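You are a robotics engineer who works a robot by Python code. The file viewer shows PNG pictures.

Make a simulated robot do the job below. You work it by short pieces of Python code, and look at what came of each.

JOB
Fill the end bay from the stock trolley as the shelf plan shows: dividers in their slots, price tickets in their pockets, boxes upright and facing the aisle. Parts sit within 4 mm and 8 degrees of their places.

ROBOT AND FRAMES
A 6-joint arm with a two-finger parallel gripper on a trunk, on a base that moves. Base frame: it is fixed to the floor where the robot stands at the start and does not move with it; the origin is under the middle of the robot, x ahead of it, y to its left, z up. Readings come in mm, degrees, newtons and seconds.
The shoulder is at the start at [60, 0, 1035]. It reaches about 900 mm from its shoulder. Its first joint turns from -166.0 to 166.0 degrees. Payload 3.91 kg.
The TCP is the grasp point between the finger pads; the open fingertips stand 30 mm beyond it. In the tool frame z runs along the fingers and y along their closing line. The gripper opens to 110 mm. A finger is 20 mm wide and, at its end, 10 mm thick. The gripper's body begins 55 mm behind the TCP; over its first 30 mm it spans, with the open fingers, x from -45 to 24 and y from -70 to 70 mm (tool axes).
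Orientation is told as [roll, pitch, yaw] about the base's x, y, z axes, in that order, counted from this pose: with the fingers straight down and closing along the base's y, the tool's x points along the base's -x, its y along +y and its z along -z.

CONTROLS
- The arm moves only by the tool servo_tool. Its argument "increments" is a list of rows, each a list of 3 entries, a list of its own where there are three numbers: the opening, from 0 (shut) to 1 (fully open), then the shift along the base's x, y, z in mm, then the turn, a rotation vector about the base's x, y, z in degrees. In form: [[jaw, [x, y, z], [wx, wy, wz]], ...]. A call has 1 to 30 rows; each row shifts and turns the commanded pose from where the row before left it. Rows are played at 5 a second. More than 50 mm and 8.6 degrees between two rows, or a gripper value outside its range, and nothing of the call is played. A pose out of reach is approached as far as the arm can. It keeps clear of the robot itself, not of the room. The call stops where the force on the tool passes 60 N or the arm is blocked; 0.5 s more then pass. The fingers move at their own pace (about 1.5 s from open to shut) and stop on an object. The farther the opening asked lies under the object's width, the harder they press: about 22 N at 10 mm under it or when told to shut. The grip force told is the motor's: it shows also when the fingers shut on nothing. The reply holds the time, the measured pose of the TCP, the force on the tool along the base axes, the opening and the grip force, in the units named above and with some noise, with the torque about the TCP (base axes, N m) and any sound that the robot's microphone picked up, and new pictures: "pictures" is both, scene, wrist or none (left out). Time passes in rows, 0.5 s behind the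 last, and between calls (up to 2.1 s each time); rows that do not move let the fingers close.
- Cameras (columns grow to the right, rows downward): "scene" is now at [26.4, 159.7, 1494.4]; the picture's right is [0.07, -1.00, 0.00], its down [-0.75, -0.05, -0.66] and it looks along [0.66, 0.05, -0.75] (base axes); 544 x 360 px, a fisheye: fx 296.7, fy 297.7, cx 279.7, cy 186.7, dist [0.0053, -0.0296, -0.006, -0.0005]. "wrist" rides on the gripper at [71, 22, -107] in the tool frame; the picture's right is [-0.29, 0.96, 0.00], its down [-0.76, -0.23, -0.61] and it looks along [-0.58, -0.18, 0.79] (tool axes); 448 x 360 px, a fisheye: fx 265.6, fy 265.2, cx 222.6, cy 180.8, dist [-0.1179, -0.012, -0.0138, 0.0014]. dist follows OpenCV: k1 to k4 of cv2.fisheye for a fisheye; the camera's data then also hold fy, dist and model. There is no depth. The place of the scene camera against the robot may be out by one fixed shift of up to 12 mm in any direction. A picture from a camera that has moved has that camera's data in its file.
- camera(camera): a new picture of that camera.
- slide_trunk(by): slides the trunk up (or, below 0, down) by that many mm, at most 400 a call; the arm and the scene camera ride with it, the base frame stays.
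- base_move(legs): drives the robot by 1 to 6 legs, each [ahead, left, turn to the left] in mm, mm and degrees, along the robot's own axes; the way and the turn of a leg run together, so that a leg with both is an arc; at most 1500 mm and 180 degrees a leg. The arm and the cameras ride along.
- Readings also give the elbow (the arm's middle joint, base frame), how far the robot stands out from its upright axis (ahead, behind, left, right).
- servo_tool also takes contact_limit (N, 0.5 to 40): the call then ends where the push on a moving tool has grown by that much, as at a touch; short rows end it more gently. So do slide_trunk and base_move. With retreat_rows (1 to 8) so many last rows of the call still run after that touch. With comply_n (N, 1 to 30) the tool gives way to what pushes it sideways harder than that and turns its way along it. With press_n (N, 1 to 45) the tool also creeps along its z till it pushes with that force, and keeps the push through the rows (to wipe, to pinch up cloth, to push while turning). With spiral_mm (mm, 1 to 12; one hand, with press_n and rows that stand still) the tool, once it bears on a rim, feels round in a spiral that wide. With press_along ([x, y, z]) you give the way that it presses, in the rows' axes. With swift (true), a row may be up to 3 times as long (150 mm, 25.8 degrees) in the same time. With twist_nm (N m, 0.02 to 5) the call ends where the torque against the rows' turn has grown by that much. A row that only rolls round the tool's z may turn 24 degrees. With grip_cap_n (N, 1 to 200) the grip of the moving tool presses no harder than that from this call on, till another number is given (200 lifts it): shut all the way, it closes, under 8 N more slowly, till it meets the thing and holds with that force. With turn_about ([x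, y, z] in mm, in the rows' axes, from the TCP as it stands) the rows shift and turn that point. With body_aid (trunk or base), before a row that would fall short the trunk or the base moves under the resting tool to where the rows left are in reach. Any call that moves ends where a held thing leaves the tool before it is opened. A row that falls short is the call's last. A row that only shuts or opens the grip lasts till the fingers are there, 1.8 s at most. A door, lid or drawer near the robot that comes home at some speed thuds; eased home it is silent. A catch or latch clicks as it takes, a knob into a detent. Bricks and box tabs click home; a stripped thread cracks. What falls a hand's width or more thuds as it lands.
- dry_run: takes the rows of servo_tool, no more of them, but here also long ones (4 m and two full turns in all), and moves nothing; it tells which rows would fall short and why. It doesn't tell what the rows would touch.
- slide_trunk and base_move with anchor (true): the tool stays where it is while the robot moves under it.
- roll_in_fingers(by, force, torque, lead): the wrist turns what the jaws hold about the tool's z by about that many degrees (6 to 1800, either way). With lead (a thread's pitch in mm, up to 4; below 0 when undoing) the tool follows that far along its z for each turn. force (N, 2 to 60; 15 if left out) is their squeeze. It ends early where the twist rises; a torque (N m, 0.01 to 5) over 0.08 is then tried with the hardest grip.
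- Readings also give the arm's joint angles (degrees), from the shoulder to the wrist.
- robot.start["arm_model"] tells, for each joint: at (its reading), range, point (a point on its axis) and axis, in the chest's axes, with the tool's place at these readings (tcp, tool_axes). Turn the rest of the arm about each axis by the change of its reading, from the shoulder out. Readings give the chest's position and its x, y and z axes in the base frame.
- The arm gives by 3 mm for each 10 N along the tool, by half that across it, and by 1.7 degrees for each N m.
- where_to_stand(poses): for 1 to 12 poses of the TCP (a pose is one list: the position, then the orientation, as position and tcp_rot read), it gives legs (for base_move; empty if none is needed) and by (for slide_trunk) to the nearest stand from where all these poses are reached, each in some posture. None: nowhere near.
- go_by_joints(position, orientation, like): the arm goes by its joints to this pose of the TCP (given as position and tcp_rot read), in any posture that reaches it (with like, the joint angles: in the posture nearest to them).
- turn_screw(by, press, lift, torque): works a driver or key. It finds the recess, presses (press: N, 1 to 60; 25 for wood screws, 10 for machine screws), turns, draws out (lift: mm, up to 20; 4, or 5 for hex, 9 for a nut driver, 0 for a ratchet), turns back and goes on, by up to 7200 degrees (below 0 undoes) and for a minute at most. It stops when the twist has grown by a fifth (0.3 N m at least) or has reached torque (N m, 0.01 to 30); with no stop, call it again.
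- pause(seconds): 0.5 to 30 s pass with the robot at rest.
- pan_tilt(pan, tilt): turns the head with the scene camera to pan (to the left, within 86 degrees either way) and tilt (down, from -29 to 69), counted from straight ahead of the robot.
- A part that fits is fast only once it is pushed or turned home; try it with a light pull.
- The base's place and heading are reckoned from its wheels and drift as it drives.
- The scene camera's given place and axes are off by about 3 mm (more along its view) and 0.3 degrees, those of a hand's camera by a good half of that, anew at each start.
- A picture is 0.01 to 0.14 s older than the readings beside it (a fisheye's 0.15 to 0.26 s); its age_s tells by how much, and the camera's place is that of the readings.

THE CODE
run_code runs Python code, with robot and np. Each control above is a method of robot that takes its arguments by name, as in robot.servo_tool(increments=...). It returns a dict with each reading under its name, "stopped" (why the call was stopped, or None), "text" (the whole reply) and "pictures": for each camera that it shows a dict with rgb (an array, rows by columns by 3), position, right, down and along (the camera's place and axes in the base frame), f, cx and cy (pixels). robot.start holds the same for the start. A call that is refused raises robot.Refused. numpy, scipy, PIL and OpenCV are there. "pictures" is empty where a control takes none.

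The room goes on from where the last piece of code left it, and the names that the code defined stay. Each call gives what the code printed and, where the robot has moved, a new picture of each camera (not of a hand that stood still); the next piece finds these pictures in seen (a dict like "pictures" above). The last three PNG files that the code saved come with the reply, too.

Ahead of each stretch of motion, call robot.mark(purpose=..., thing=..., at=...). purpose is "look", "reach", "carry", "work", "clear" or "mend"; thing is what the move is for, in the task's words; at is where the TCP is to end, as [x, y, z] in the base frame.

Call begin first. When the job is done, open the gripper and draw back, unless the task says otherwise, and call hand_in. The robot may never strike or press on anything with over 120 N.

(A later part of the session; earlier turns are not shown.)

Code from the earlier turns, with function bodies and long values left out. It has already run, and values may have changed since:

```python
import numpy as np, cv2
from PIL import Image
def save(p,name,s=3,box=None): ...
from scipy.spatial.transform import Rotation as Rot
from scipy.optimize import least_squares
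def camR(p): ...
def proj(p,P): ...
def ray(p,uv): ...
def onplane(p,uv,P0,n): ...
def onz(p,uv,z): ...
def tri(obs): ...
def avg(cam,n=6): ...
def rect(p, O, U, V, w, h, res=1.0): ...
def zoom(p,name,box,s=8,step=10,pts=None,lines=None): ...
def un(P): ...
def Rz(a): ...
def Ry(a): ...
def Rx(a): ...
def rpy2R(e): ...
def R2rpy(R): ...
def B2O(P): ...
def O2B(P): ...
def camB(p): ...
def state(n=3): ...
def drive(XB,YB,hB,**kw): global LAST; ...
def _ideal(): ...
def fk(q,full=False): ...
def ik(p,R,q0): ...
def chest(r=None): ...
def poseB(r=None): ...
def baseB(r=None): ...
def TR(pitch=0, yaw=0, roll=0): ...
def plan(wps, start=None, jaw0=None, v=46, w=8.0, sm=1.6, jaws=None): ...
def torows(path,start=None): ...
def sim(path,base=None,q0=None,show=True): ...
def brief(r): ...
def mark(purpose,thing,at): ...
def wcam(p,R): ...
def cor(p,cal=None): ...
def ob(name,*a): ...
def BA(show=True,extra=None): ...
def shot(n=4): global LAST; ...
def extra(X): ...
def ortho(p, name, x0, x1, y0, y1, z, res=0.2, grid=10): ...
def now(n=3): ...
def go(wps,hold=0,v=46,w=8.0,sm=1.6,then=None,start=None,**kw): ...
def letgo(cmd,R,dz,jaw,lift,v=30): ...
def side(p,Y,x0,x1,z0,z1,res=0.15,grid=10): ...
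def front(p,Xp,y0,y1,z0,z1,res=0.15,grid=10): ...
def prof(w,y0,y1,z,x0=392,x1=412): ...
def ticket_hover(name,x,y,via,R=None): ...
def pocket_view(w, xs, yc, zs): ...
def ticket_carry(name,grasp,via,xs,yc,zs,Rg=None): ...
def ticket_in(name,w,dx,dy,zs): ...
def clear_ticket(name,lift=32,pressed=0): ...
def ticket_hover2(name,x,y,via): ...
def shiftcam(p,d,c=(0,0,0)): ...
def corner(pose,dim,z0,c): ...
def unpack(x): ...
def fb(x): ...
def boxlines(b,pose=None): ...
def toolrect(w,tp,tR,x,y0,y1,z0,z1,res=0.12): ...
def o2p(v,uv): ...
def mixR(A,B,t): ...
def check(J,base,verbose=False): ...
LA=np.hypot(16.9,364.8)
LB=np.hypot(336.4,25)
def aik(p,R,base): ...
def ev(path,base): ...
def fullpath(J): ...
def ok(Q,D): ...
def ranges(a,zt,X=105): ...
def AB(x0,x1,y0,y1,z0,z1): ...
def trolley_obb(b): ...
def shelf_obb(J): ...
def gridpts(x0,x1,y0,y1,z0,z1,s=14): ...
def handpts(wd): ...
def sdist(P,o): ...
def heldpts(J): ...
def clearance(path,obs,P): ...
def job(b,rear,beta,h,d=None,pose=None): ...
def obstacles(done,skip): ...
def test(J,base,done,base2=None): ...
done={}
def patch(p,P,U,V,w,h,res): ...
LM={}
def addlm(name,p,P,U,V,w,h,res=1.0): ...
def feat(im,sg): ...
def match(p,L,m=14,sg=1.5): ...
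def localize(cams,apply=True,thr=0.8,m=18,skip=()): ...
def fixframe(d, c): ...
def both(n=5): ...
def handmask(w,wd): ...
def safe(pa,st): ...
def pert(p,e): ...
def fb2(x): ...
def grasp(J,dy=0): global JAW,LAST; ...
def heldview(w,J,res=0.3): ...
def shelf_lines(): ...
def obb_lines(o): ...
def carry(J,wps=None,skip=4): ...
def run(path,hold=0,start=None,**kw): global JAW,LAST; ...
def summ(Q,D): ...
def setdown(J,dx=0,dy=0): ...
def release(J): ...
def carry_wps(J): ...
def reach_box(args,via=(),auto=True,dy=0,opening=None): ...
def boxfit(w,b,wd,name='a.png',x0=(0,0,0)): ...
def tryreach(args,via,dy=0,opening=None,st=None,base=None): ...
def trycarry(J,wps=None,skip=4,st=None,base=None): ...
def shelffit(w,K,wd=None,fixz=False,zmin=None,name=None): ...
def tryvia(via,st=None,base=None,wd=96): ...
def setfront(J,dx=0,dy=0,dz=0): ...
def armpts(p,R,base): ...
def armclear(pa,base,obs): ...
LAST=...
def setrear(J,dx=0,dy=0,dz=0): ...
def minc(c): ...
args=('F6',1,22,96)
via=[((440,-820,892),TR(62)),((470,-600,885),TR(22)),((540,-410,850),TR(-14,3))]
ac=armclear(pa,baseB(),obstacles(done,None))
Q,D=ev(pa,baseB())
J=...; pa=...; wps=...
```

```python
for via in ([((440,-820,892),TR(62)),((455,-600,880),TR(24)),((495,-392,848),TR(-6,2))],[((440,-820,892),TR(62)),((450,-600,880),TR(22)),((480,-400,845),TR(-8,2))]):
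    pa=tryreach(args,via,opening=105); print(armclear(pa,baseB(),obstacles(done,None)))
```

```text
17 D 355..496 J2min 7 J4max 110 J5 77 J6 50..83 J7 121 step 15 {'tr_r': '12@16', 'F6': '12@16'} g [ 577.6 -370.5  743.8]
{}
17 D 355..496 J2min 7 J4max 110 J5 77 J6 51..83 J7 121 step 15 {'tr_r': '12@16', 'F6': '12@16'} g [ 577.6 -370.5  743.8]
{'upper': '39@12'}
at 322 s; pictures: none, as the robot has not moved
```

```python
via=[((440,-820,892),TR(62)),((455,-600,880),TR(24)),((495,-392,848),TR(-6,2))]
J=reach_box(args,via=via,opening=105); print(J and J['ok'])
if J and J['ok']:
    g,p,ov,Rg,Rp=J['g'],J['p'],J['over'],J['Rg'],J['Rp']; print(J['wg']['tp'],g)
    for wps in ([(g+[1,0,30],None,0,25),(g+[-10,0,112],None),((490,-450,905),mixR(Rg,Rp,0.35)),((478,-610,ov[2]+22),mixR(Rg,Rp,0.92)),((490,p[1]+14,ov[2]+6),Rp),(ov,Rp,0,25)],):
        pa=trycarry(J,wps,skip=3); print(armclear(pa,baseB(),obstacles(done,J['b'])))
```

```text
clear {'tr_r': '12@16', 'F6': '12@16'} D 355..496 J2min 7 J4max 110 J5 77 J6 50..83 J7 121 step 15 17
stop: None | p [ 577.  -368.9  793.2] rpy [ 0.2 22.3  3.8] | F [ 0.6 -0.7 -0.3] w 104.5 gf 0.1 | q [ 0.2 39.9 80.5 -1.4 81.9 -3.5] base [ 110.5 -361.7   -0.   881.2] {}
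F6 offset [-1.97, -1.12, 0.19] ncc 0.895 seen 1.00
tp [ 576.8 -369.5  792.8] grasp [ 575.7 -371.5  743.8]
clear {'tr_r': '3@8'}
stop: None | p [ 575.5 -371.   743.9] rpy [-0.1 21.9  3.8] | F [0.5 1.4 0.8] w 104.5 gf 0.0 | q [ 0.4 44.4 82.9 -1.7 74.6 -3.4] base [ 110.5 -361.6   -0.   881.2] {}
stop: None | p [ 575.5 -370.8  743.5] rpy [-0.2 21.9  3.8] | F [-0.6 -0.2  3.7] w 98.0 gf 21.8 | q [ 0.4 44.3 83.  -1.8 74.5 -3.4] base [ 110.6 -361.8   -0.   881.2] {}
mean force [0.01, 0.45, 1.65]
True
[ 576.7 -373.   743.3] [ 575.7 -371.5  743.8]
18 D 318..494 J2min -1 J4max 117 J5 85 J6 44..86 J7 123 step 18 hand {} box {}
{'upper': '32@4'}
at 330 s; pictures: scene, wrist, c.png
```

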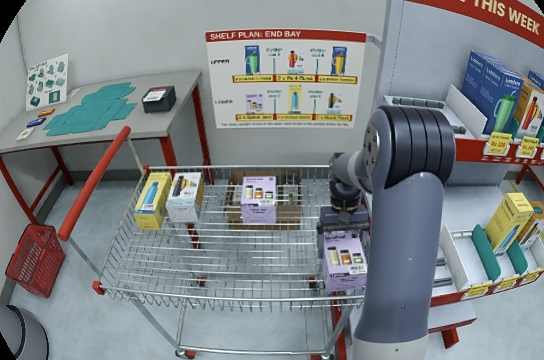

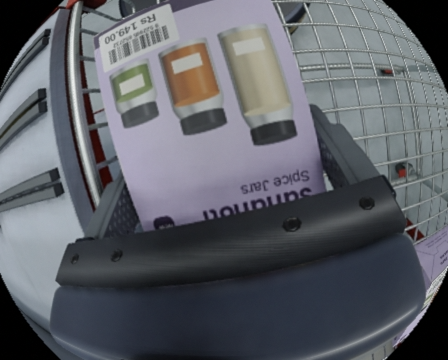

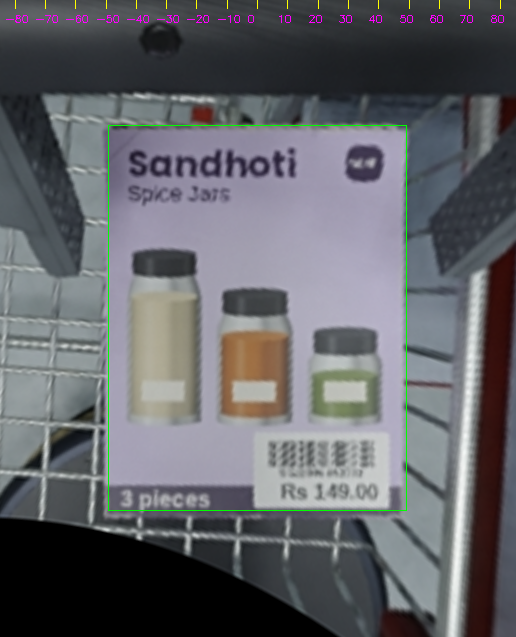

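```python
r=carry(J,wps,skip=3)
```

```text
18 D 318..494 J2min -1 J4max 117 J5 85 J6 44..86 J7 123 step 18 hand {} box {}
stop: None | p [ 502.3 -718.3  909.2] rpy [  0.3 -68.2  -0.2] | F [-0.   0.1 -2. ] w 98.0 gf 22.0 | q [  67.9   26.9  101.4   84.9   59.9 -122.6] base [ 110.5 -361.7   -0.   880.2] {}
tp [ 502.3 -718.8  910.7] want [ 505.3 -719.6  910.3]
at 335 s; pictures: scene, wrist, a.png, b.png
```

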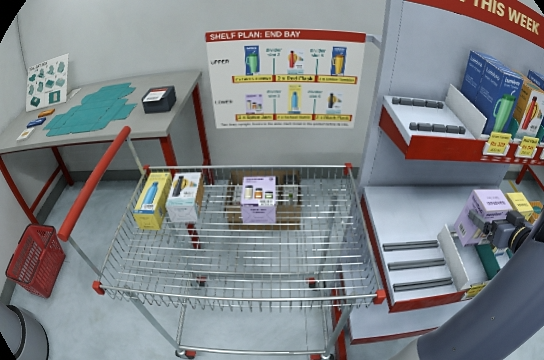

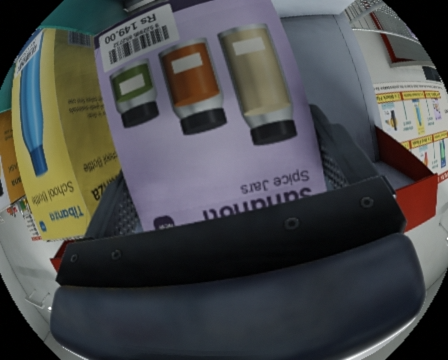

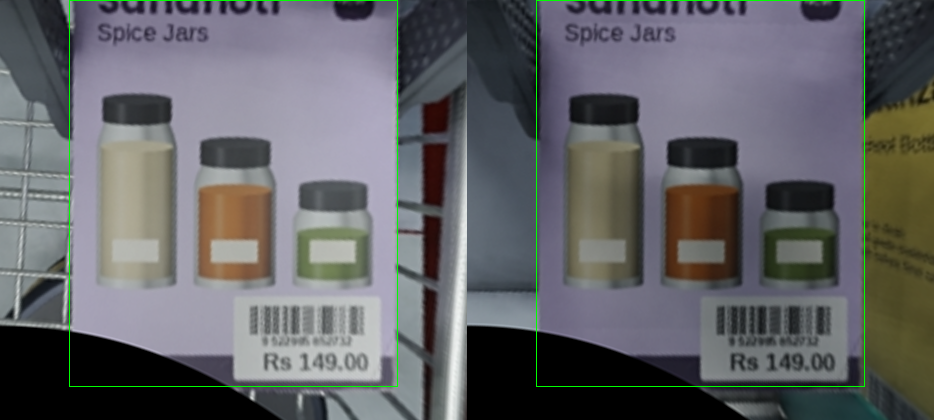

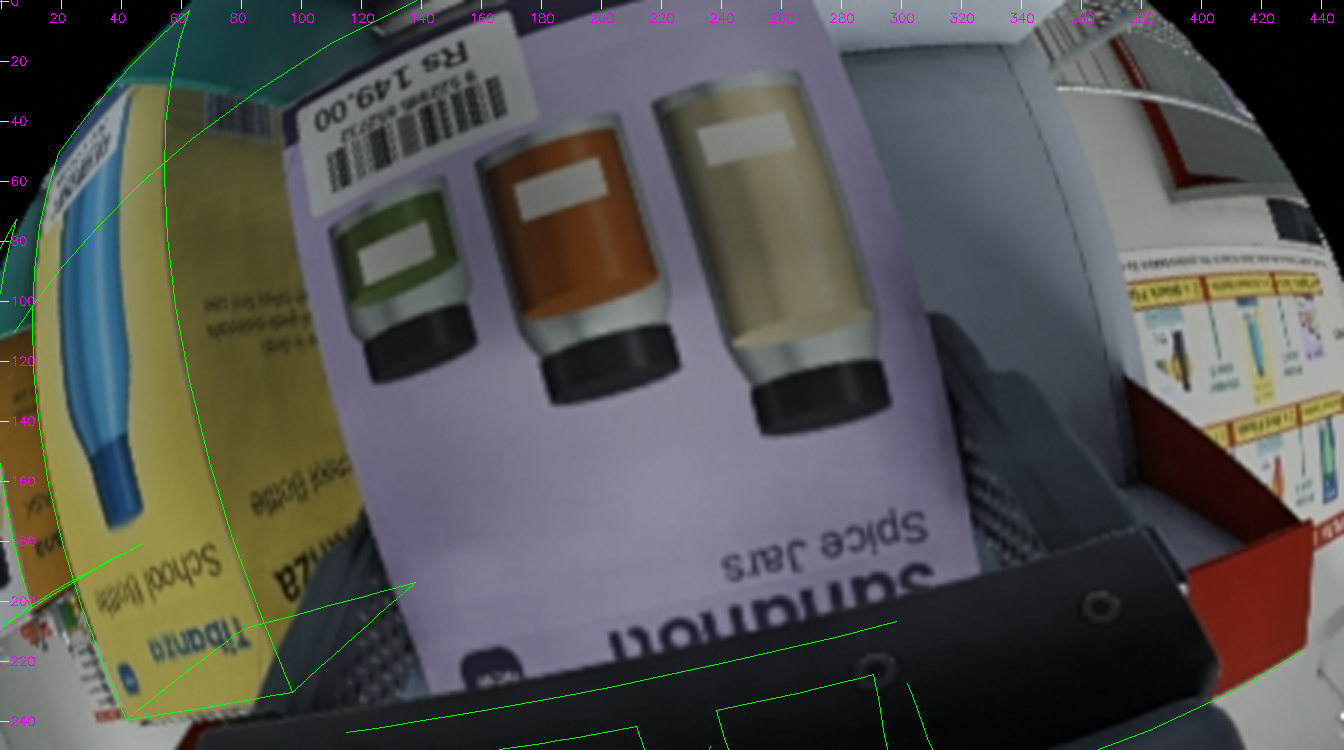

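```python
if setrear(J,dx=0,dy=0.3,dz=1): release(J); print(shelffit(J['wr'],J),shelffit(J['wr'],J,fixz=True))
```

```text
stop: stopped in row 19: the force on the tool changed by as much as was asked; the commanded pose now lies on the row's line, as far along as the tool got | p [ 508.8 -719.2  836.9] rpy [ -0.3 -68.2   0.5] | F [ 0.7 -1.1 -1.5] w 98.0 gf 22.1 | q [  67.4   36.6  103.6   92.4   59.2 -136.7] base [ 110.5 -361.7   -0.   880.1] {}
above nominal 1.9 [ 507.6 -718.9  837.2] stopped
stop: None | p [ 455.2 -717.2  857.8] rpy [ -0.1 -68.3   0.4] | F [-0.6  0.3  0.2] w 110.1 gf 0.1 | q [  74.8   32.   106.4   85.8   64.1 -134.6] base [ 110.5 -361.6   -0.   880.2] {}
([0.0, -1.4, 3.6], np.float64(0.904)) ([9.5, -2.9, -6.6], np.float64(0.708))
at 341 s; pictures: scene, wrist, a.png
```

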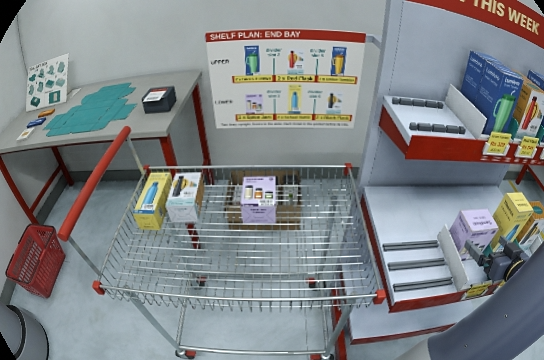

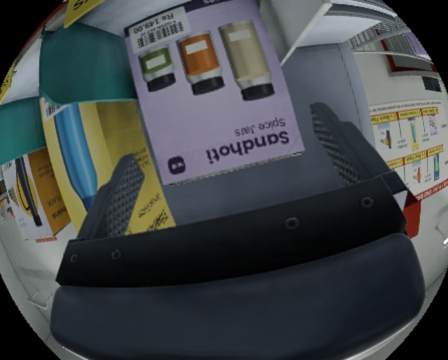

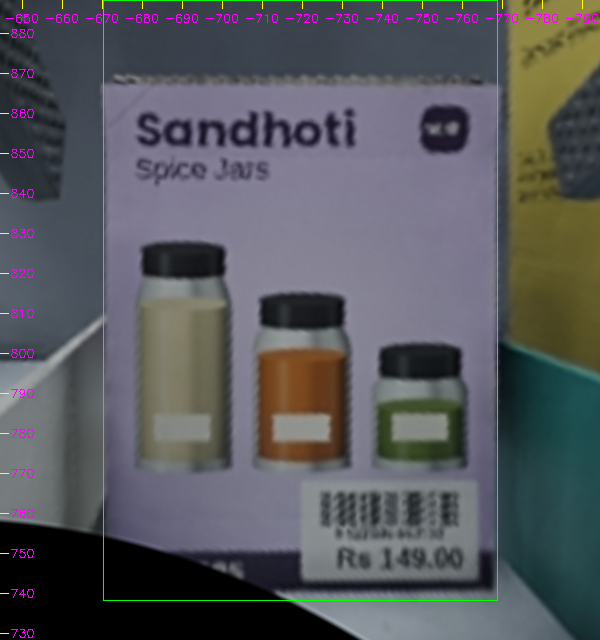

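```python
print({k:(np.round(L['P']).tolist(),L['w'],L['h']) for k,L in LM.items()}, LA+LB)
s,w=both(6); S362=s; localize([s],apply=False)
zoom(s,'a.png',(370,0,544,340),5,step=20,lines=shelf_lines()+sum([obb_lines(shelf_obb(K)) for K in done.values()],[]))
```

```text
{'B1': ([768.0, 183.0, 749.0], 66, 182), 'B2': ([782.0, 77.0, 749.0], 84, 144), 'B3': ([763.0, -36.0, 749.0], 68, 164), 'B4': ([769.0, -155.0, 749.0], 94, 122), 'B5': ([768.0, -263.0, 749.0], 68, 164), 'B6': ([765.0, -374.0, 749.0], 84, 144), 'F1': ([552.0, 178.0, 749.0], 84, 144), 'F2': ([528.0, 63.0, 749.0], 68, 164), 'F3': ([544.0, -36.0, 749.0], 66, 182), 'F4': ([519.0, -152.0, 749.0], 68, 164), 'F5': ([562.0, -252.0, 749.0], 84, 144), 'F6': ([545.0, -373.0, 749.0], 94, 122), 'plan0': ([901.0, -150.0, 1085.0], 100, 110), 'plan1': ([901.0, -385.0, 1085.0], 100, 110), 'plan2': ([901.0, -150.0, 960.0], 100, 110), 'plan3': ([901.0, -385.0, 960.0], 100, 110), 'rackF': ([632.0, -560.0, 1060.0], 140, 40), 'strips': ([500.0, -560.0, 748.0], 190, 160), 'tU0': ([600.0, -720.0, 1052.0], 90, 60), 'tL0': ([400.0, -720.0, 742.0], 90, 60), 'capFL': ([424.0, 239.0, 756.0], 44, 44), 'capFR': ([425.0, -447.0, 755.0], 44, 44), 'capBL': ([885.0, 243.0, 756.0], 44, 44)} 702.5189257886618
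fix [-2.9, -4.17, 0.11, 0.11, -0.08, 0.09] n 11 rms px 0.89
   [(0, 'B1', [0.7, -1.2, 0.0], 0.97), (0, 'B2', [0.1, -1.5, 0.0], 0.98), (0, 'B4', [2.0, -0.6, 0.0], 0.93), (0, 'plan0', [-0.0, 2.4, 0.2], 0.96), (0, 'plan1', [-0.0, 3.1, 0.1], 0.96), (0, 'plan2', [0.0, 2.4, -0.5], 0.9), (0, 'plan3', [-0.0, 2.8, 0.8], 0.93), (0, 'rackF', [-2.7, 13.5, 0.0], 0.84), (0, 'strips', [-0.1, 7.6, 0.0], 0.94), (0, 'capFL', [2.1, -0.2, 0.0], 0.93), (0, 'capFR', [1.0, 0.1, -0.0], 0.87)]
at 341 s; pictures: a.png
```

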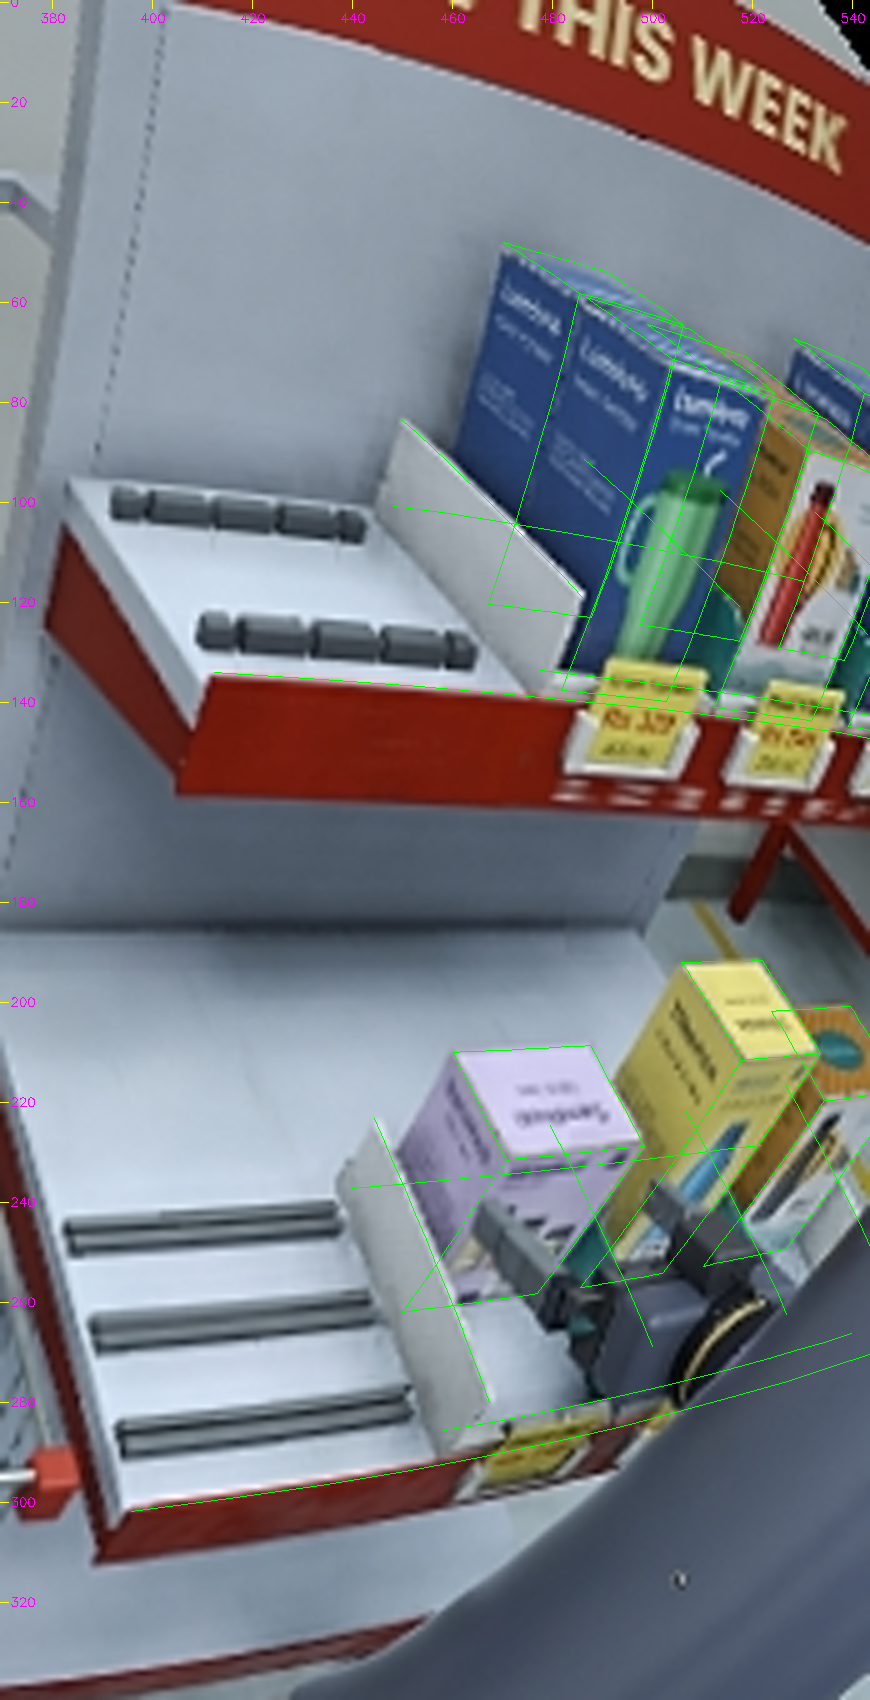

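```python
LM2={}
def add2(name,P,U,V,w,h,res=1.0,p=None): LM2[name]=dict(P=np.array(P,float),U=np.array(U,float),V=np.array(V,float),w=w,h=h,res=res,T=patch(p or S362,P,U,V,w,h,res))
for k in ['B1','B2','B4','plan0','plan1','plan2','plan3','capFL','capFR','capBL','rackF','strips']:
    L=LM[k]; add2(k,L['P'],L['U'],L['V'],L['w'],L['h'],L['res'])
mY,mZ,mX=[0,-1,0],[0,0,-1],[-1,0,0]
add2('gfront',[623.8,-718,1155],mY,mZ,70,120); add2('tU0',[600,-720,1052],mY,mZ,90,60); add2('spicetop',[535.5,-719.6,865.5],mY,mX,104,76); add2('bottletop',[535,-838,926],mY,mX,76,74); add2('fasc',[597,-490,1030],mY,mZ,70,80)
def loc2(s,apply=True,thr=0.85,m=24,skip=()):
    obs=[]
    for k,L in LM2.items():
        if k in done or k in skip: continue
        r=match(s,L,m)
        if r and r[1]>thr: obs.append((k,L['P'],proj(s,L['P']+r[0]),r))
    c=np.r_[baseB()[:2],0]
    def f(x):
        q=shiftcam(s,x[:3],c); R2=camR(q)@Rot.from_rotvec(x[3:6],degrees=True).as_matrix(); q['right'],q['down'],q['along']=R2.T; q['position']=q['position']+[0,0,x[6]]
        return np.r_[np.concatenate([(proj(q,P)-uv)/0.25 for k,P,uv,_ in obs]),x[3:6]/0.08,x[6]/1.0,x[:3]/[15,15,1]]
    r_=least_squares(f,np.zeros(7),loss='soft_l1'); d=r_.x[:3]
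    print('fix',np.round(r_.x,2).tolist(),'n',len(obs),'rms px %.2f'%(0.25*np.sqrt(np.mean(r_.fun[:2*len(obs)]**2))))
    print('  ',[(k,np.round(r[0],1).tolist(),round(float(r[1]),2)) for k,P,uv,r in obs])
    if apply: fixframe(d,c)
    return d
for i in range(3): loc2(cor(camB(avg('scene',8))),apply=False)
b0=baseB(); YA=-170; dY=YA-b0[1]
args=('B2',0,-8,90); Jt=job(*args); op=Jt['open']; hv=Jt['g']+[0,0,66]; print(Jt['g'],aik(hv,Jt['Rg'],[108,YA,0,880]),aik(Jt['p'],Jt['Rp'],[108,-305,0,880]))
via=[((445,-705,886),TR(60),op),((490,-480,875),TR(28),op),(hv+[2,-dY,0]+[-50,-50,14],Jt['Rg'],op),(hv+[2,-dY,0],Jt['Rg'],op,34)]
st=now(); pa=tryvia(via,st); print(armclear(pa,b0,obstacles(done,None)))
```

```text
fix [-0.01, -0.03, 0.0, -0.0, -0.0, 0.0, 0.06] n 17 rms px 0.02
   [('B1', [-0.1, -0.1, -0.0], 1.0), ('B2', [-0.1, -0.0, -0.0], 1.0), ('B4', [0.0, -0.0, 0.0], 1.0), ('plan0', [-0.0, 0.1, 0.0], 1.0), ('plan1', [0.0, -0.0, 0.0], 1.0), ('plan2', [-0.0, 0.1, 0.0], 1.0), ('plan3', [-0.0, 0.0, 0.0], 1.0), ('capFL', [0.0, 0.0, -0.0], 1.0), ('capFR', [0.0, 0.0, -0.0], 0.99), ('capBL', [0.1, -0.1, 0.0], 1.0), ('rackF', [0.2, 0.0, -0.0], 1.0), ('strips', [0.0, -0.1, 0.0], 1.0), ('gfront', [0.0, 0.0, -0.1], 0.99), ('tU0', [0.0, 0.0, -0.0], 0.99), ('spicetop', [0.0, 0.1, -0.0], 1.0), ('bottletop', [-0.0, 0.1, 0.0], 0.99), ('fasc', [0.0, -0.0, -0.2], 0.99)]
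fix [-0.01, -0.04, 0.0, -0.0, -0.0, 0.0, 0.06] n 17 rms px 0.02
   [('B1', [-0.1, -0.1, -0.0], 1.0), ('B2', [-0.1, -0.1, -0.0], 1.0), ('B4', [0.0, -0.0, 0.0], 1.0), ('plan0', [-0.0, 0.1, 0.0], 1.0), ('plan1', [0.0, -0.0, 0.0], 1.0), ('plan2', [-0.0, 0.1, 0.0], 1.0), ('plan3', [-0.0, 0.0, 0.0], 1.0), ('capFL', [0.0, 0.0, -0.0], 1.0), ('capFR', [0.0, 0.0, -0.0], 0.99), ('capBL', [0.1, -0.1, 0.0], 1.0), ('rackF', [0.2, 0.0, -0.0], 1.0), ('strips', [0.0, -0.1, 0.0], 1.0), ('gfront', [0.0, 0.0, -0.1], 0.99), ('tU0', [0.0, 0.0, -0.0], 0.99), ('spicetop', [0.0, 0.1, -0.0], 1.0), ('bottletop', [-0.0, 0.1, 0.0], 0.99), ('fasc', [0.0, 0.0, -0.2], 0.99)]
fix [-0.01, -0.03, 0.0, -0.0, -0.0, 0.0, 0.06] n 17 rms px 0.02
   [('B1', [-0.1, -0.1, -0.0], 1.0), ('B2', [-0.1, -0.1, -0.0], 1.0), ('B4', [0.0, -0.0, 0.0], 1.0), ('plan0', [-0.0, 0.1, 0.0], 1.0), ('plan1', [-0.0, 0.0, 0.0], 1.0), ('plan2', [-0.0, 0.1, 0.0], 1.0), ('plan3', [-0.0, 0.0, 0.0], 1.0), ('capFL', [0.0, 0.0, -0.0], 1.0), ('capFR', [0.0, 0.0, -0.0], 0.99), ('capBL', [0.1, -0.1, 0.0], 1.0), ('rackF', [0.2, 0.0, -0.0], 1.0), ('strips', [-0.0, -0.1, 0.0], 1.0), ('gfront', [0.0, 0.0, -0.1], 0.99), ('tU0', [0.0, 0.0, -0.0], 0.99), ('spicetop', [0.0, 0.1, -0.0], 1.0), ('bottletop', [-0.0, 0.1, 0.0], 0.99), ('fasc', [0.0, -0.0, -0.2], 0.99)]
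[797.8  78.1 743.3] (array([-22.3,  64.8,  28.6,  -2.8,  79.1,  20.3]), np.float64(663.4887001332443)) (array([  84.9,   83. ,   29.2,   99.2,   88.6, -112.6]), np.float64(662.3486993837519))
19 D 304..663 J2min 1 J4max 119 J5 82 J6 37..79 J7 131 step 22 {'sF6': '9@3'}
{}
at 341 s; pictures: none, as the robot has not moved
```

```python
via=[((436,-710,886),TR(58),op),((465,-520,880),TR(26),op),(hv+[2,-dY,0]+[-50,-50,14],Jt['Rg'],op),(hv+[2,-dY,0],Jt['Rg'],op,34)]
st=now(); pa=tryvia(via,st); ac=armclear(pa,b0,obstacles(done,None)); print(ac); Q,D=ev(pa,b0)
if Q[:,1].min()>-5 and minc(clearance(pa,obstacles(done,None),handpts(100)))>=12 and minc(ac)>15 and safe(pa,st):
    mark('reach',Jt['name'],Jt['g']); r=run(pa,start=st)
    if not r['stopped']:
        r=drive(108,YA,0); brief(r); print(r['text'].split('clock:')[0])
        s,w=both(6); loc2(s); s,w=both(5); pose,q=boxfit(w,'B2',LAST['grip_width'],'c.png'); print(w['tp'],pose,baseB())
```

```text
20 D 317..663 J2min 1 J4max 117 J5 82 J6 40..79 J7 131 step 20 {}
{}
stop: None | p [ 801.3 -113.7  808.1] rpy [-0.  -8.2  2.5] | F [0.  0.4 0.2] w 95.7 gf 0.2 | q [-22.4  64.8  28.5  -2.9  78.9  20.3] base [ 110.5 -361.7   -0.   880.2] {}
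leg [ -2.5 191.7] 0.036816807174318456
stop: None | p [796.7  77.  809.1] rpy [ 0.1 -8.2  2.5] | F [ 0.5  0.1 -0.4] w 95.7 gf 0.0 | q [-22.4  64.8  28.5  -2.9  78.9  20.3] base [ 103.3 -172.    -0.   880.2] {}

fix [0.01, -3.47, -0.01, 0.02, -0.03, 0.03, 0.04] n 11 rms px 0.34
   [('B1', [-1.1, 2.0, 0.0], 0.96), ('B2', [-0.7, 2.0, 0.0], 0.94), ('plan0', [0.0, 3.4, -0.0], 0.93), ('plan1', [0.0, 3.3, -0.4], 0.97), ('plan2', [-0.0, 3.2, 0.6], 0.93), ('plan3', [0.0, 3.2, -0.1], 0.95), ('capFL', [-1.3, 4.8, 0.0], 0.93), ('rackF', [0.7, 3.2, -0.0], 0.95), ('strips', [-0.1, 4.1, 0.0], 0.97), ('spicetop', [0.4, 0.7, -0.0], 0.96), ('fasc', [0.0, 6.8, -0.3], 0.96)]
B2 offset [-0.17, -1.48, -0.1] ncc 0.932 seen 0.92
[797.5  74.  808.7] [781.6  76.    2.3] [ 103.3 -175.5   -0.1  880.2]
at 348 s; pictures: scene, wrist, c.png
```

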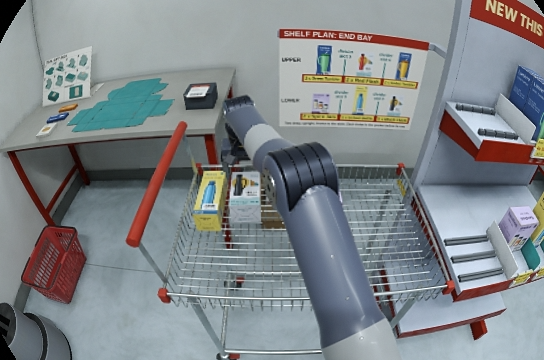

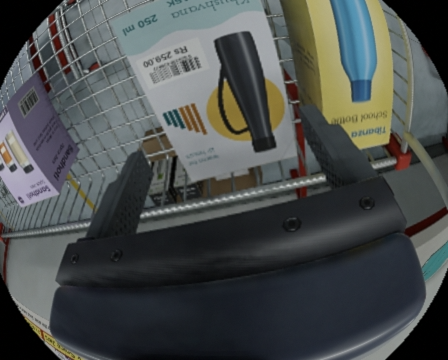

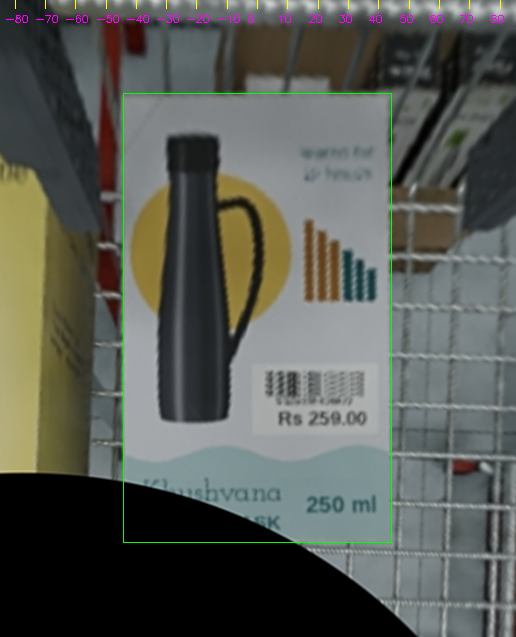

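```python
J=job(*args,pose=pose); J['w']=w
if grasp(J):
    g,p,ov,Rg,Rp=J['g'],J['p'],J['over'],J['Rg'],J['Rp']; print(J['wg']['tp'],g)
    b0=baseB(); lift=[(g+[-1,0,30],None,0,25),(g+[-12,-6,98],None),(g+[-90,-50,112],None)]
    pa=trycarry(J,lift,skip=1)
    YB=-305; bl=np.array([106,YB,0,880]); st2=(pa[-1][0]+[0,YB-b0[1],0],Rg)
    for wps in ([((520,-380,900),mixR(Rg,Rp,0.12)),((425,-640,ov[2]+22),mixR(Rg,Rp,0.7)),((404,-820,ov[2]+8),Rp),((408,p[1]+14,ov[2]+3),Rp),(ov,Rp,0,25)],
                [((510,-400,905),mixR(Rg,Rp,0.2)),((420,-620,ov[2]+26),mixR(Rg,Rp,0.7)),((404,-820,ov[2]+8),Rp),((408,p[1]+14,ov[2]+3),Rp),(ov,Rp,0,25)]):
        pa=trycarry(J,wps,skip=0,st=st2,base=bl); print(armclear(pa,bl,obstacles(done,J['b'])))
```

```text
clear {'B1': '8@12'}
stop: None | p [796.3  77.1 743.7] rpy [-0.  -8.2  2.4] | F [-0.4 -0.1  0.4] w 95.7 gf 0.0 | q [-22.6  68.5  32.7  -3.   71.1  20.9] base [ 103.4 -175.5   -0.1  880.2] {}
stop: None | p [798.1  76.8 744.9] rpy [ 0.  -8.1  2.4] | F [ 0.2 -0.2 -0.3] w 87.7 gf 22.3 | q [-22.6  68.6  32.3  -3.   71.4  20.8] base [ 103.4 -175.5   -0.1  880.2] {}
mean force [0.03, 0.1, 0.78]
[799.5  76.6 743.9] [797.6  76.6 743.3]
7 D 581..661 J2min 44 J4max 59 J5 3 J6 70..79 J7 21 step 11 hand {} box {}
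23 D 319..657 J2min -0 J4max 116 J5 99 J6 42..92 J7 132 step 23 hand {} box {'div00': '15@13', 'sF5': '13@22'}
{}
23 D 308..657 J2min -2 J4max 118 J5 99 J6 40..92 J7 133 step 24 hand {} box {'sF5': '13@22'}
{}
at 352 s; pictures: scene, wrist
```

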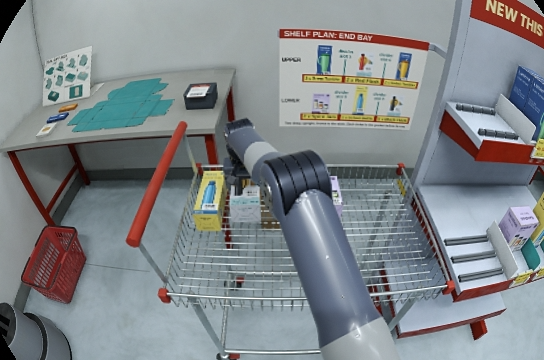

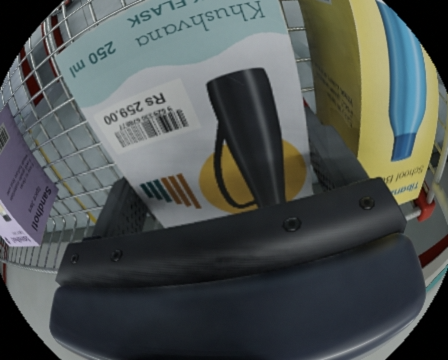

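```python
mark('carry',J['name'],J['p']); st=now(); pa=plan(lift,start=st)
if safe(pa,st):
    r=run(pa,start=st)
    if not r['stopped']:
        r=drive(106,YB,0); brief(r); print(r['text'].split('clock:')[0])
        s,w=both(8); loc2(s,skip=('B2',)); s,w=both(5); print(w['tp'],baseB())
        zoom(s,'a.png',(390,60,544,340),6,step=20,lines=shelf_lines()+sum([obb_lines(shelf_obb(K)) for K in done.values() if K['lv']==0],[]))
        wps=[((515,-390,905),mixR(Rg,Rp,0.15)),((424,-635,ov[2]+26),mixR(Rg,Rp,0.7),0,40),((404,-820,ov[2]+8),Rp,0,40),((408,p[1]+14,ov[2]+3),Rp),(ov,Rp,0,25)]
        pa=trycarry(J,wps,skip=0)
```

```text
stop: None | p [705.8  25.7 854.2] rpy [ 0.1 -8.1  2.4] | F [-0.5  0.2 -1.7] w 87.7 gf 22.3 | q [-21.4  43.4  59.9  -2.8  69.   19.7] base [ 103.4 -175.5   -0.1  880.2] {}
leg [   2.6 -129.5] 0.05096978221678228
stop: None | p [ 707.3 -103.4  855.4] rpy [-0.1 -8.1  2.6] | F [-0.7  0.6 -2.2] w 87.7 gf 21.8 | q [-21.4  43.4  59.9  -2.8  69.   19.8] base [ 109.9 -302.4   -0.2  880. ] {}

fix [0.81, -0.61, 0.01, 0.03, -0.08, 0.1, 0.03] n 11 rms px 0.17
   [('B1', [-2.7, -1.8, -0.0], 0.97), ('plan0', [0.0, -0.1, -0.7], 0.93), ('plan1', [0.0, -0.5, -0.4], 0.97), ('capFL', [-1.9, -1.0, 0.0], 0.97), ('capBL', [-3.2, -2.7, 0.0], 0.95), ('rackF', [0.1, -0.7, 0.0], 0.99), ('strips', [-0.3, -1.2, 0.0], 0.98), ('gfront', [0.0, -1.4, 0.7], 0.98), ('tU0', [0.0, -1.9, 0.4], 0.96), ('spicetop', [0.1, -2.5, 0.0], 0.98), ('fasc', [0.0, 0.7, -0.4], 0.98)]
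[ 710.  -103.5  854.9] [ 110.7 -303.    -0.1  880. ]
24 D 317..659 J2min -2 J4max 117 J5 99 J6 42..92 J7 132 step 22 hand {} box {'sF5': '13@23'}
at 356 s; pictures: scene, wrist, a.png
```

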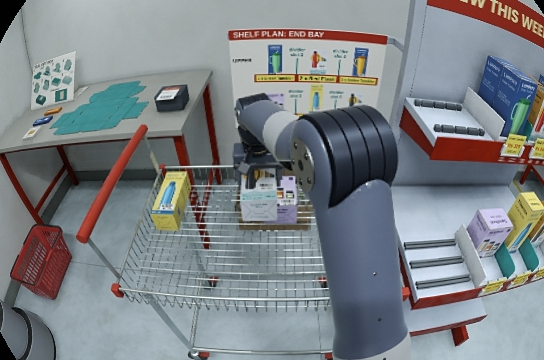

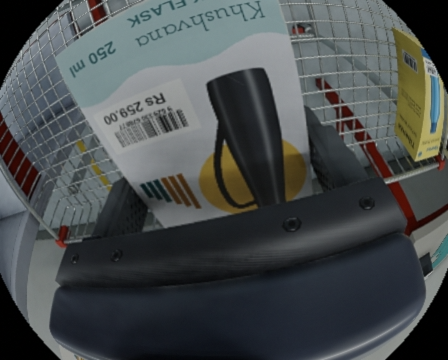

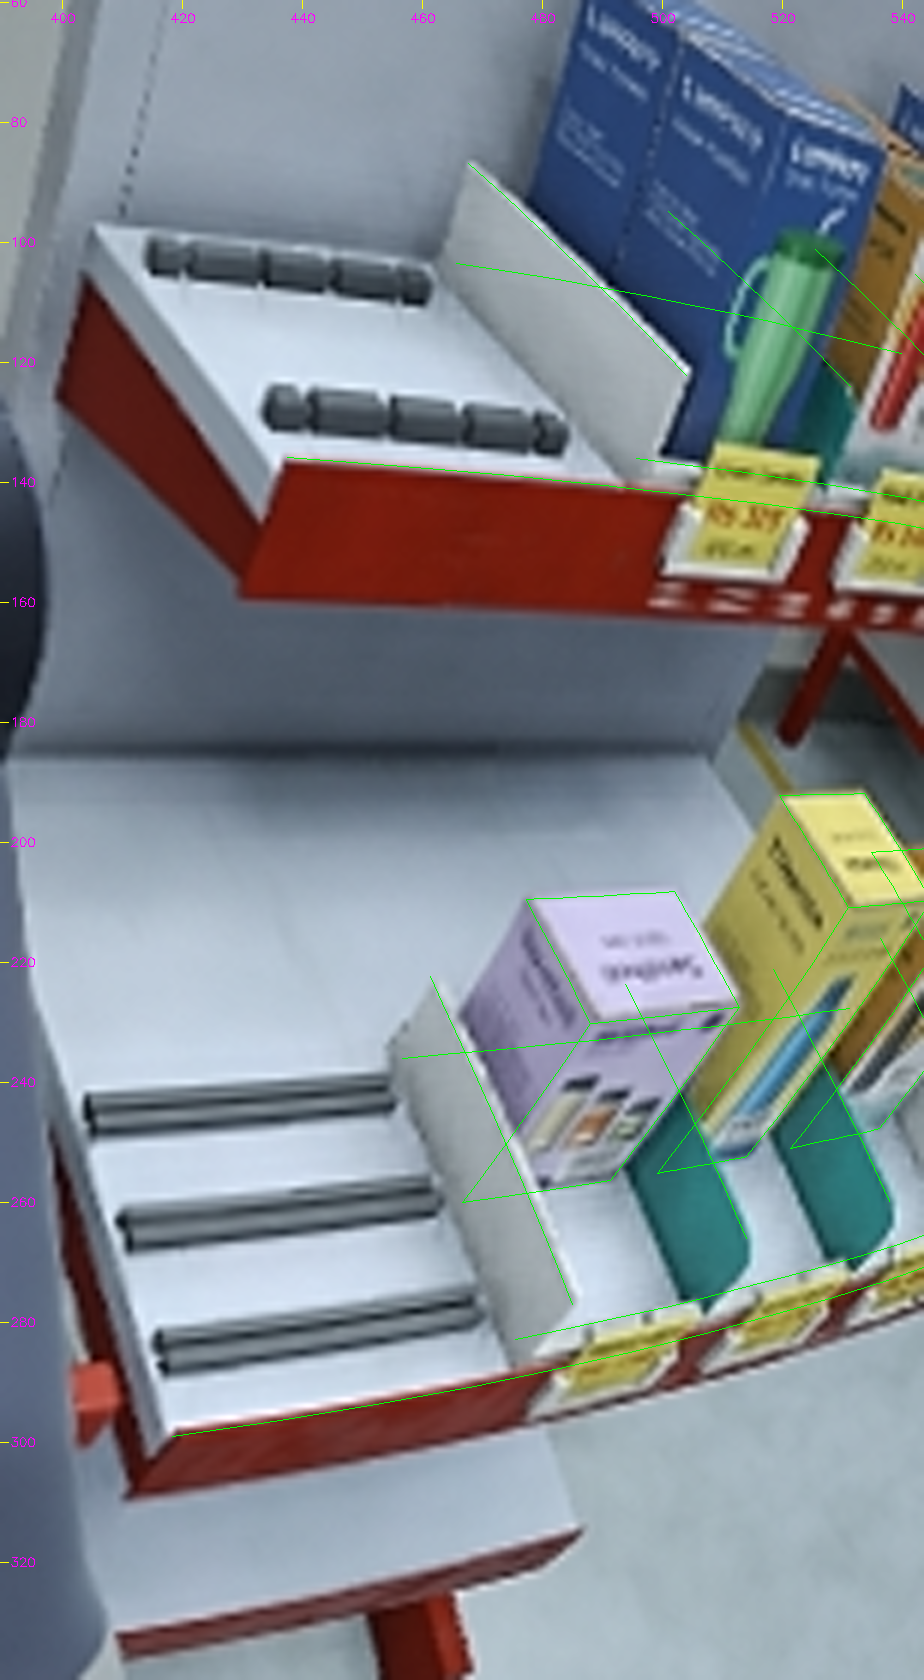

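```python
r=carry(J,wps,skip=0)
```

```text
24 D 317..659 J2min -2 J4max 117 J5 99 J6 42..92 J7 132 step 22 hand {} box {'sF5': '13@23'}
stop: None | p [ 418.8 -959.5  903.9] rpy [-179.8  -82.1  179.9] | F [-0.2  0.  -1.6] w 87.7 gf 21.8 | q [  85.7   74.6   32.9   98.8   88.5 -107.9] base [ 110.6 -303.1   -0.1  880.9] {}
tp [ 418.7 -960.3  903.5] want [ 421.8 -959.2  904.3]
at 361 s; pictures: scene, wrist, a.png, b.png
```

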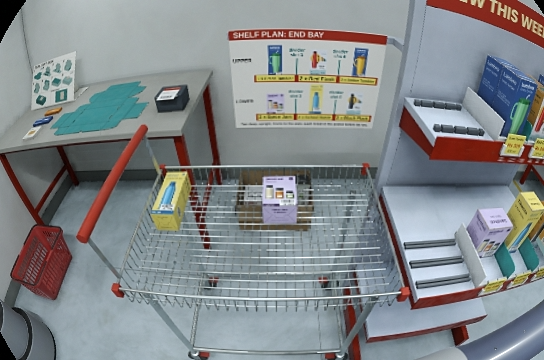

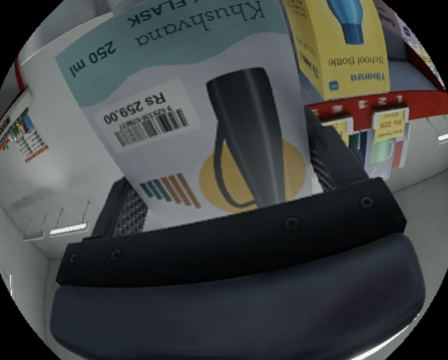

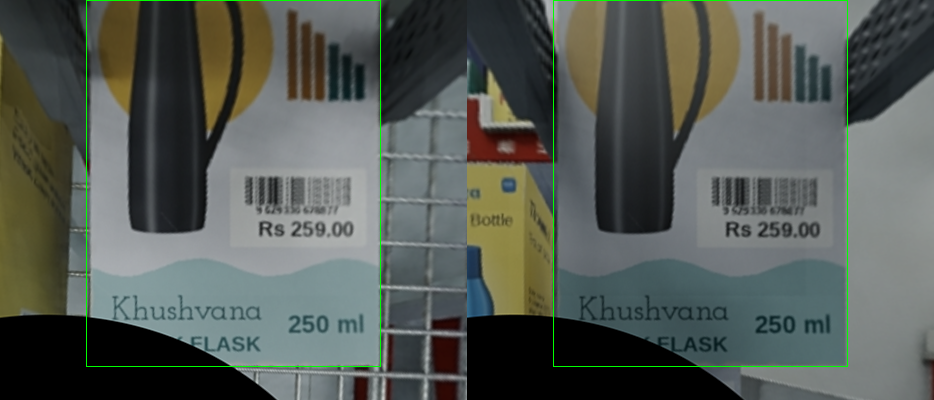

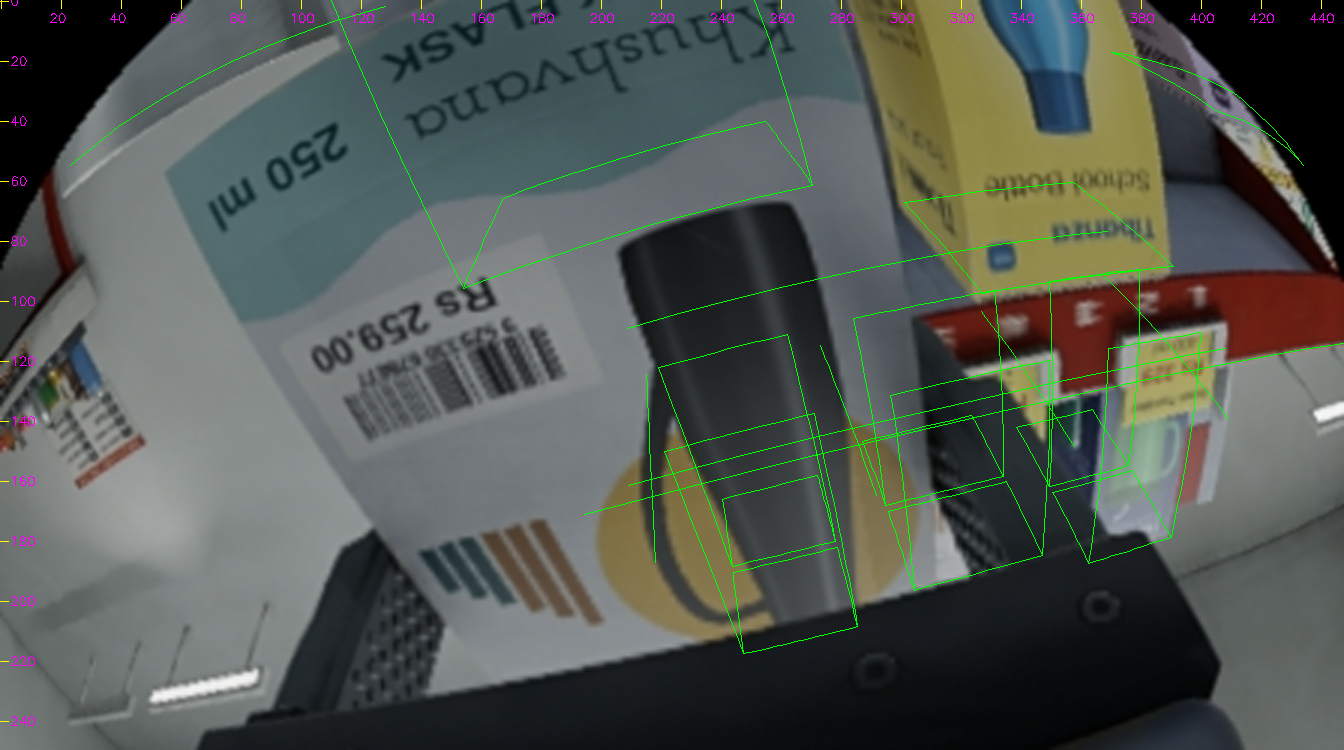

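```python
def setfront(J,dx=0,dy=0,dz=0):
    st=now(); p=J['p']+[dx,dy,dz]
    pa=plan([(p+[0,0,55],J['Rp'],0,5),(p+[2.5,0,22],None,0,5),(p+[2.5,0,9],None,0,5),(p+[1,0,3],None,0,4),(p+[1,0,-4],None,0,3)],start=st,sm=0.8)
    if not safe(pa,st): return False
    r=run(pa,start=st,contact_limit=5); w=cor(shot(3)); J['wp']=w
    print('above nominal %.1f'%(w['tp'][2]-p[2]),w['tp'],'stopped' if r['stopped'] else 'ran out')
    J['press']=0 if r['stopped'] else max(0,w['tp'][2]-(p[2]-4))
    return abs(w['tp'][2]-p[2])<4.5
if setfront(J,dx=-0.8,dy=0.7,dz=1): release(J); print(shelffit(J['wr'],J),shelffit(J['wr'],J,fixz=True))
```

```text
stop: stopped in row 19: the force on the tool changed by as much as was asked; the commanded pose now lies on the row's line, as far along as the tool got | p [ 431.4 -956.1  831.7] rpy [ 179.9  -81.6 -179.6] | F [-0.5 -0.6  1.2] w 87.7 gf 21.8 | q [  84.8   81.8   31.4   99.6   88.7 -113.7] base [ 110.7 -303.2   -0.1  880.8] {}
above nominal 1.9 [ 429.  -957.5  831.2] stopped
stop: None | p [ 376.7 -957.   830.5] rpy [ 179.3  -81.7 -179.1] | F [0.1 0.4 0.4] w 100.0 gf 0.0 | q [  89.4   81.3   32.5   97.8   93.  -113.7] base [ 110.7 -303.2   -0.1  880.9] {}
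([-1.4, 1.4, 1.3], np.float64(0.912)) ([-2.9, 1.5, 1.3], np.float64(0.911))
at 368 s; pictures: scene, wrist, a.png
```

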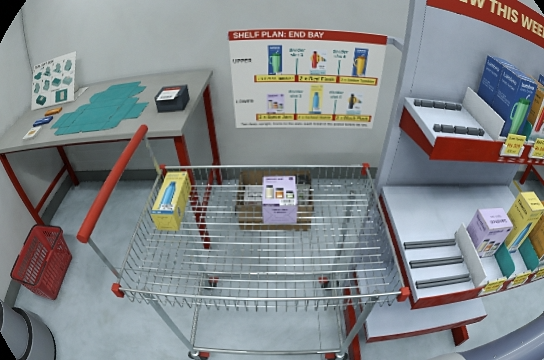

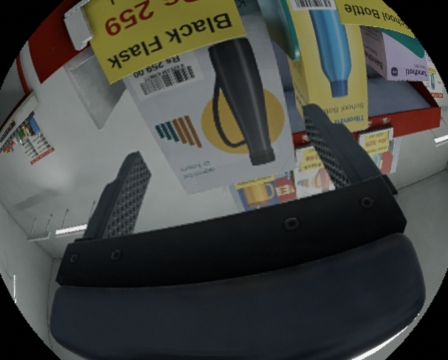

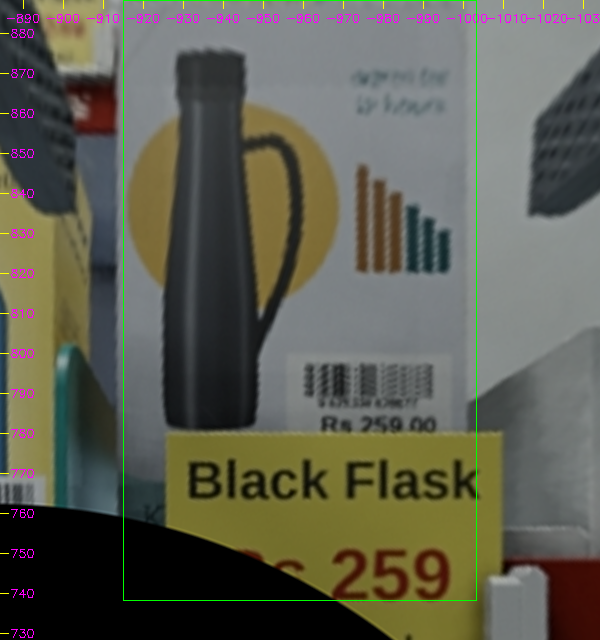

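```python
w=cor(shot(10)); print(w['position'],w['tp'])
a=front(w,409,-870,-1050,730,830,0.15); b=front(w,423,-870,-1050,780,900,0.15)
Image.fromarray(a).save('a.png'); Image.fromarray(b).save('b.png')
zoom(w,'c.png',(0,0,448,200),3,step=20,lines=shelf_lines()+[([409,y,740],[409,y,798]) for y in (-899.2,-1019.3)])
```

```text
[ 284.2 -934.9  745.4] [ 377.1 -957.2  830.4]
at 368 s; pictures: a.png, b.png, c.png
```

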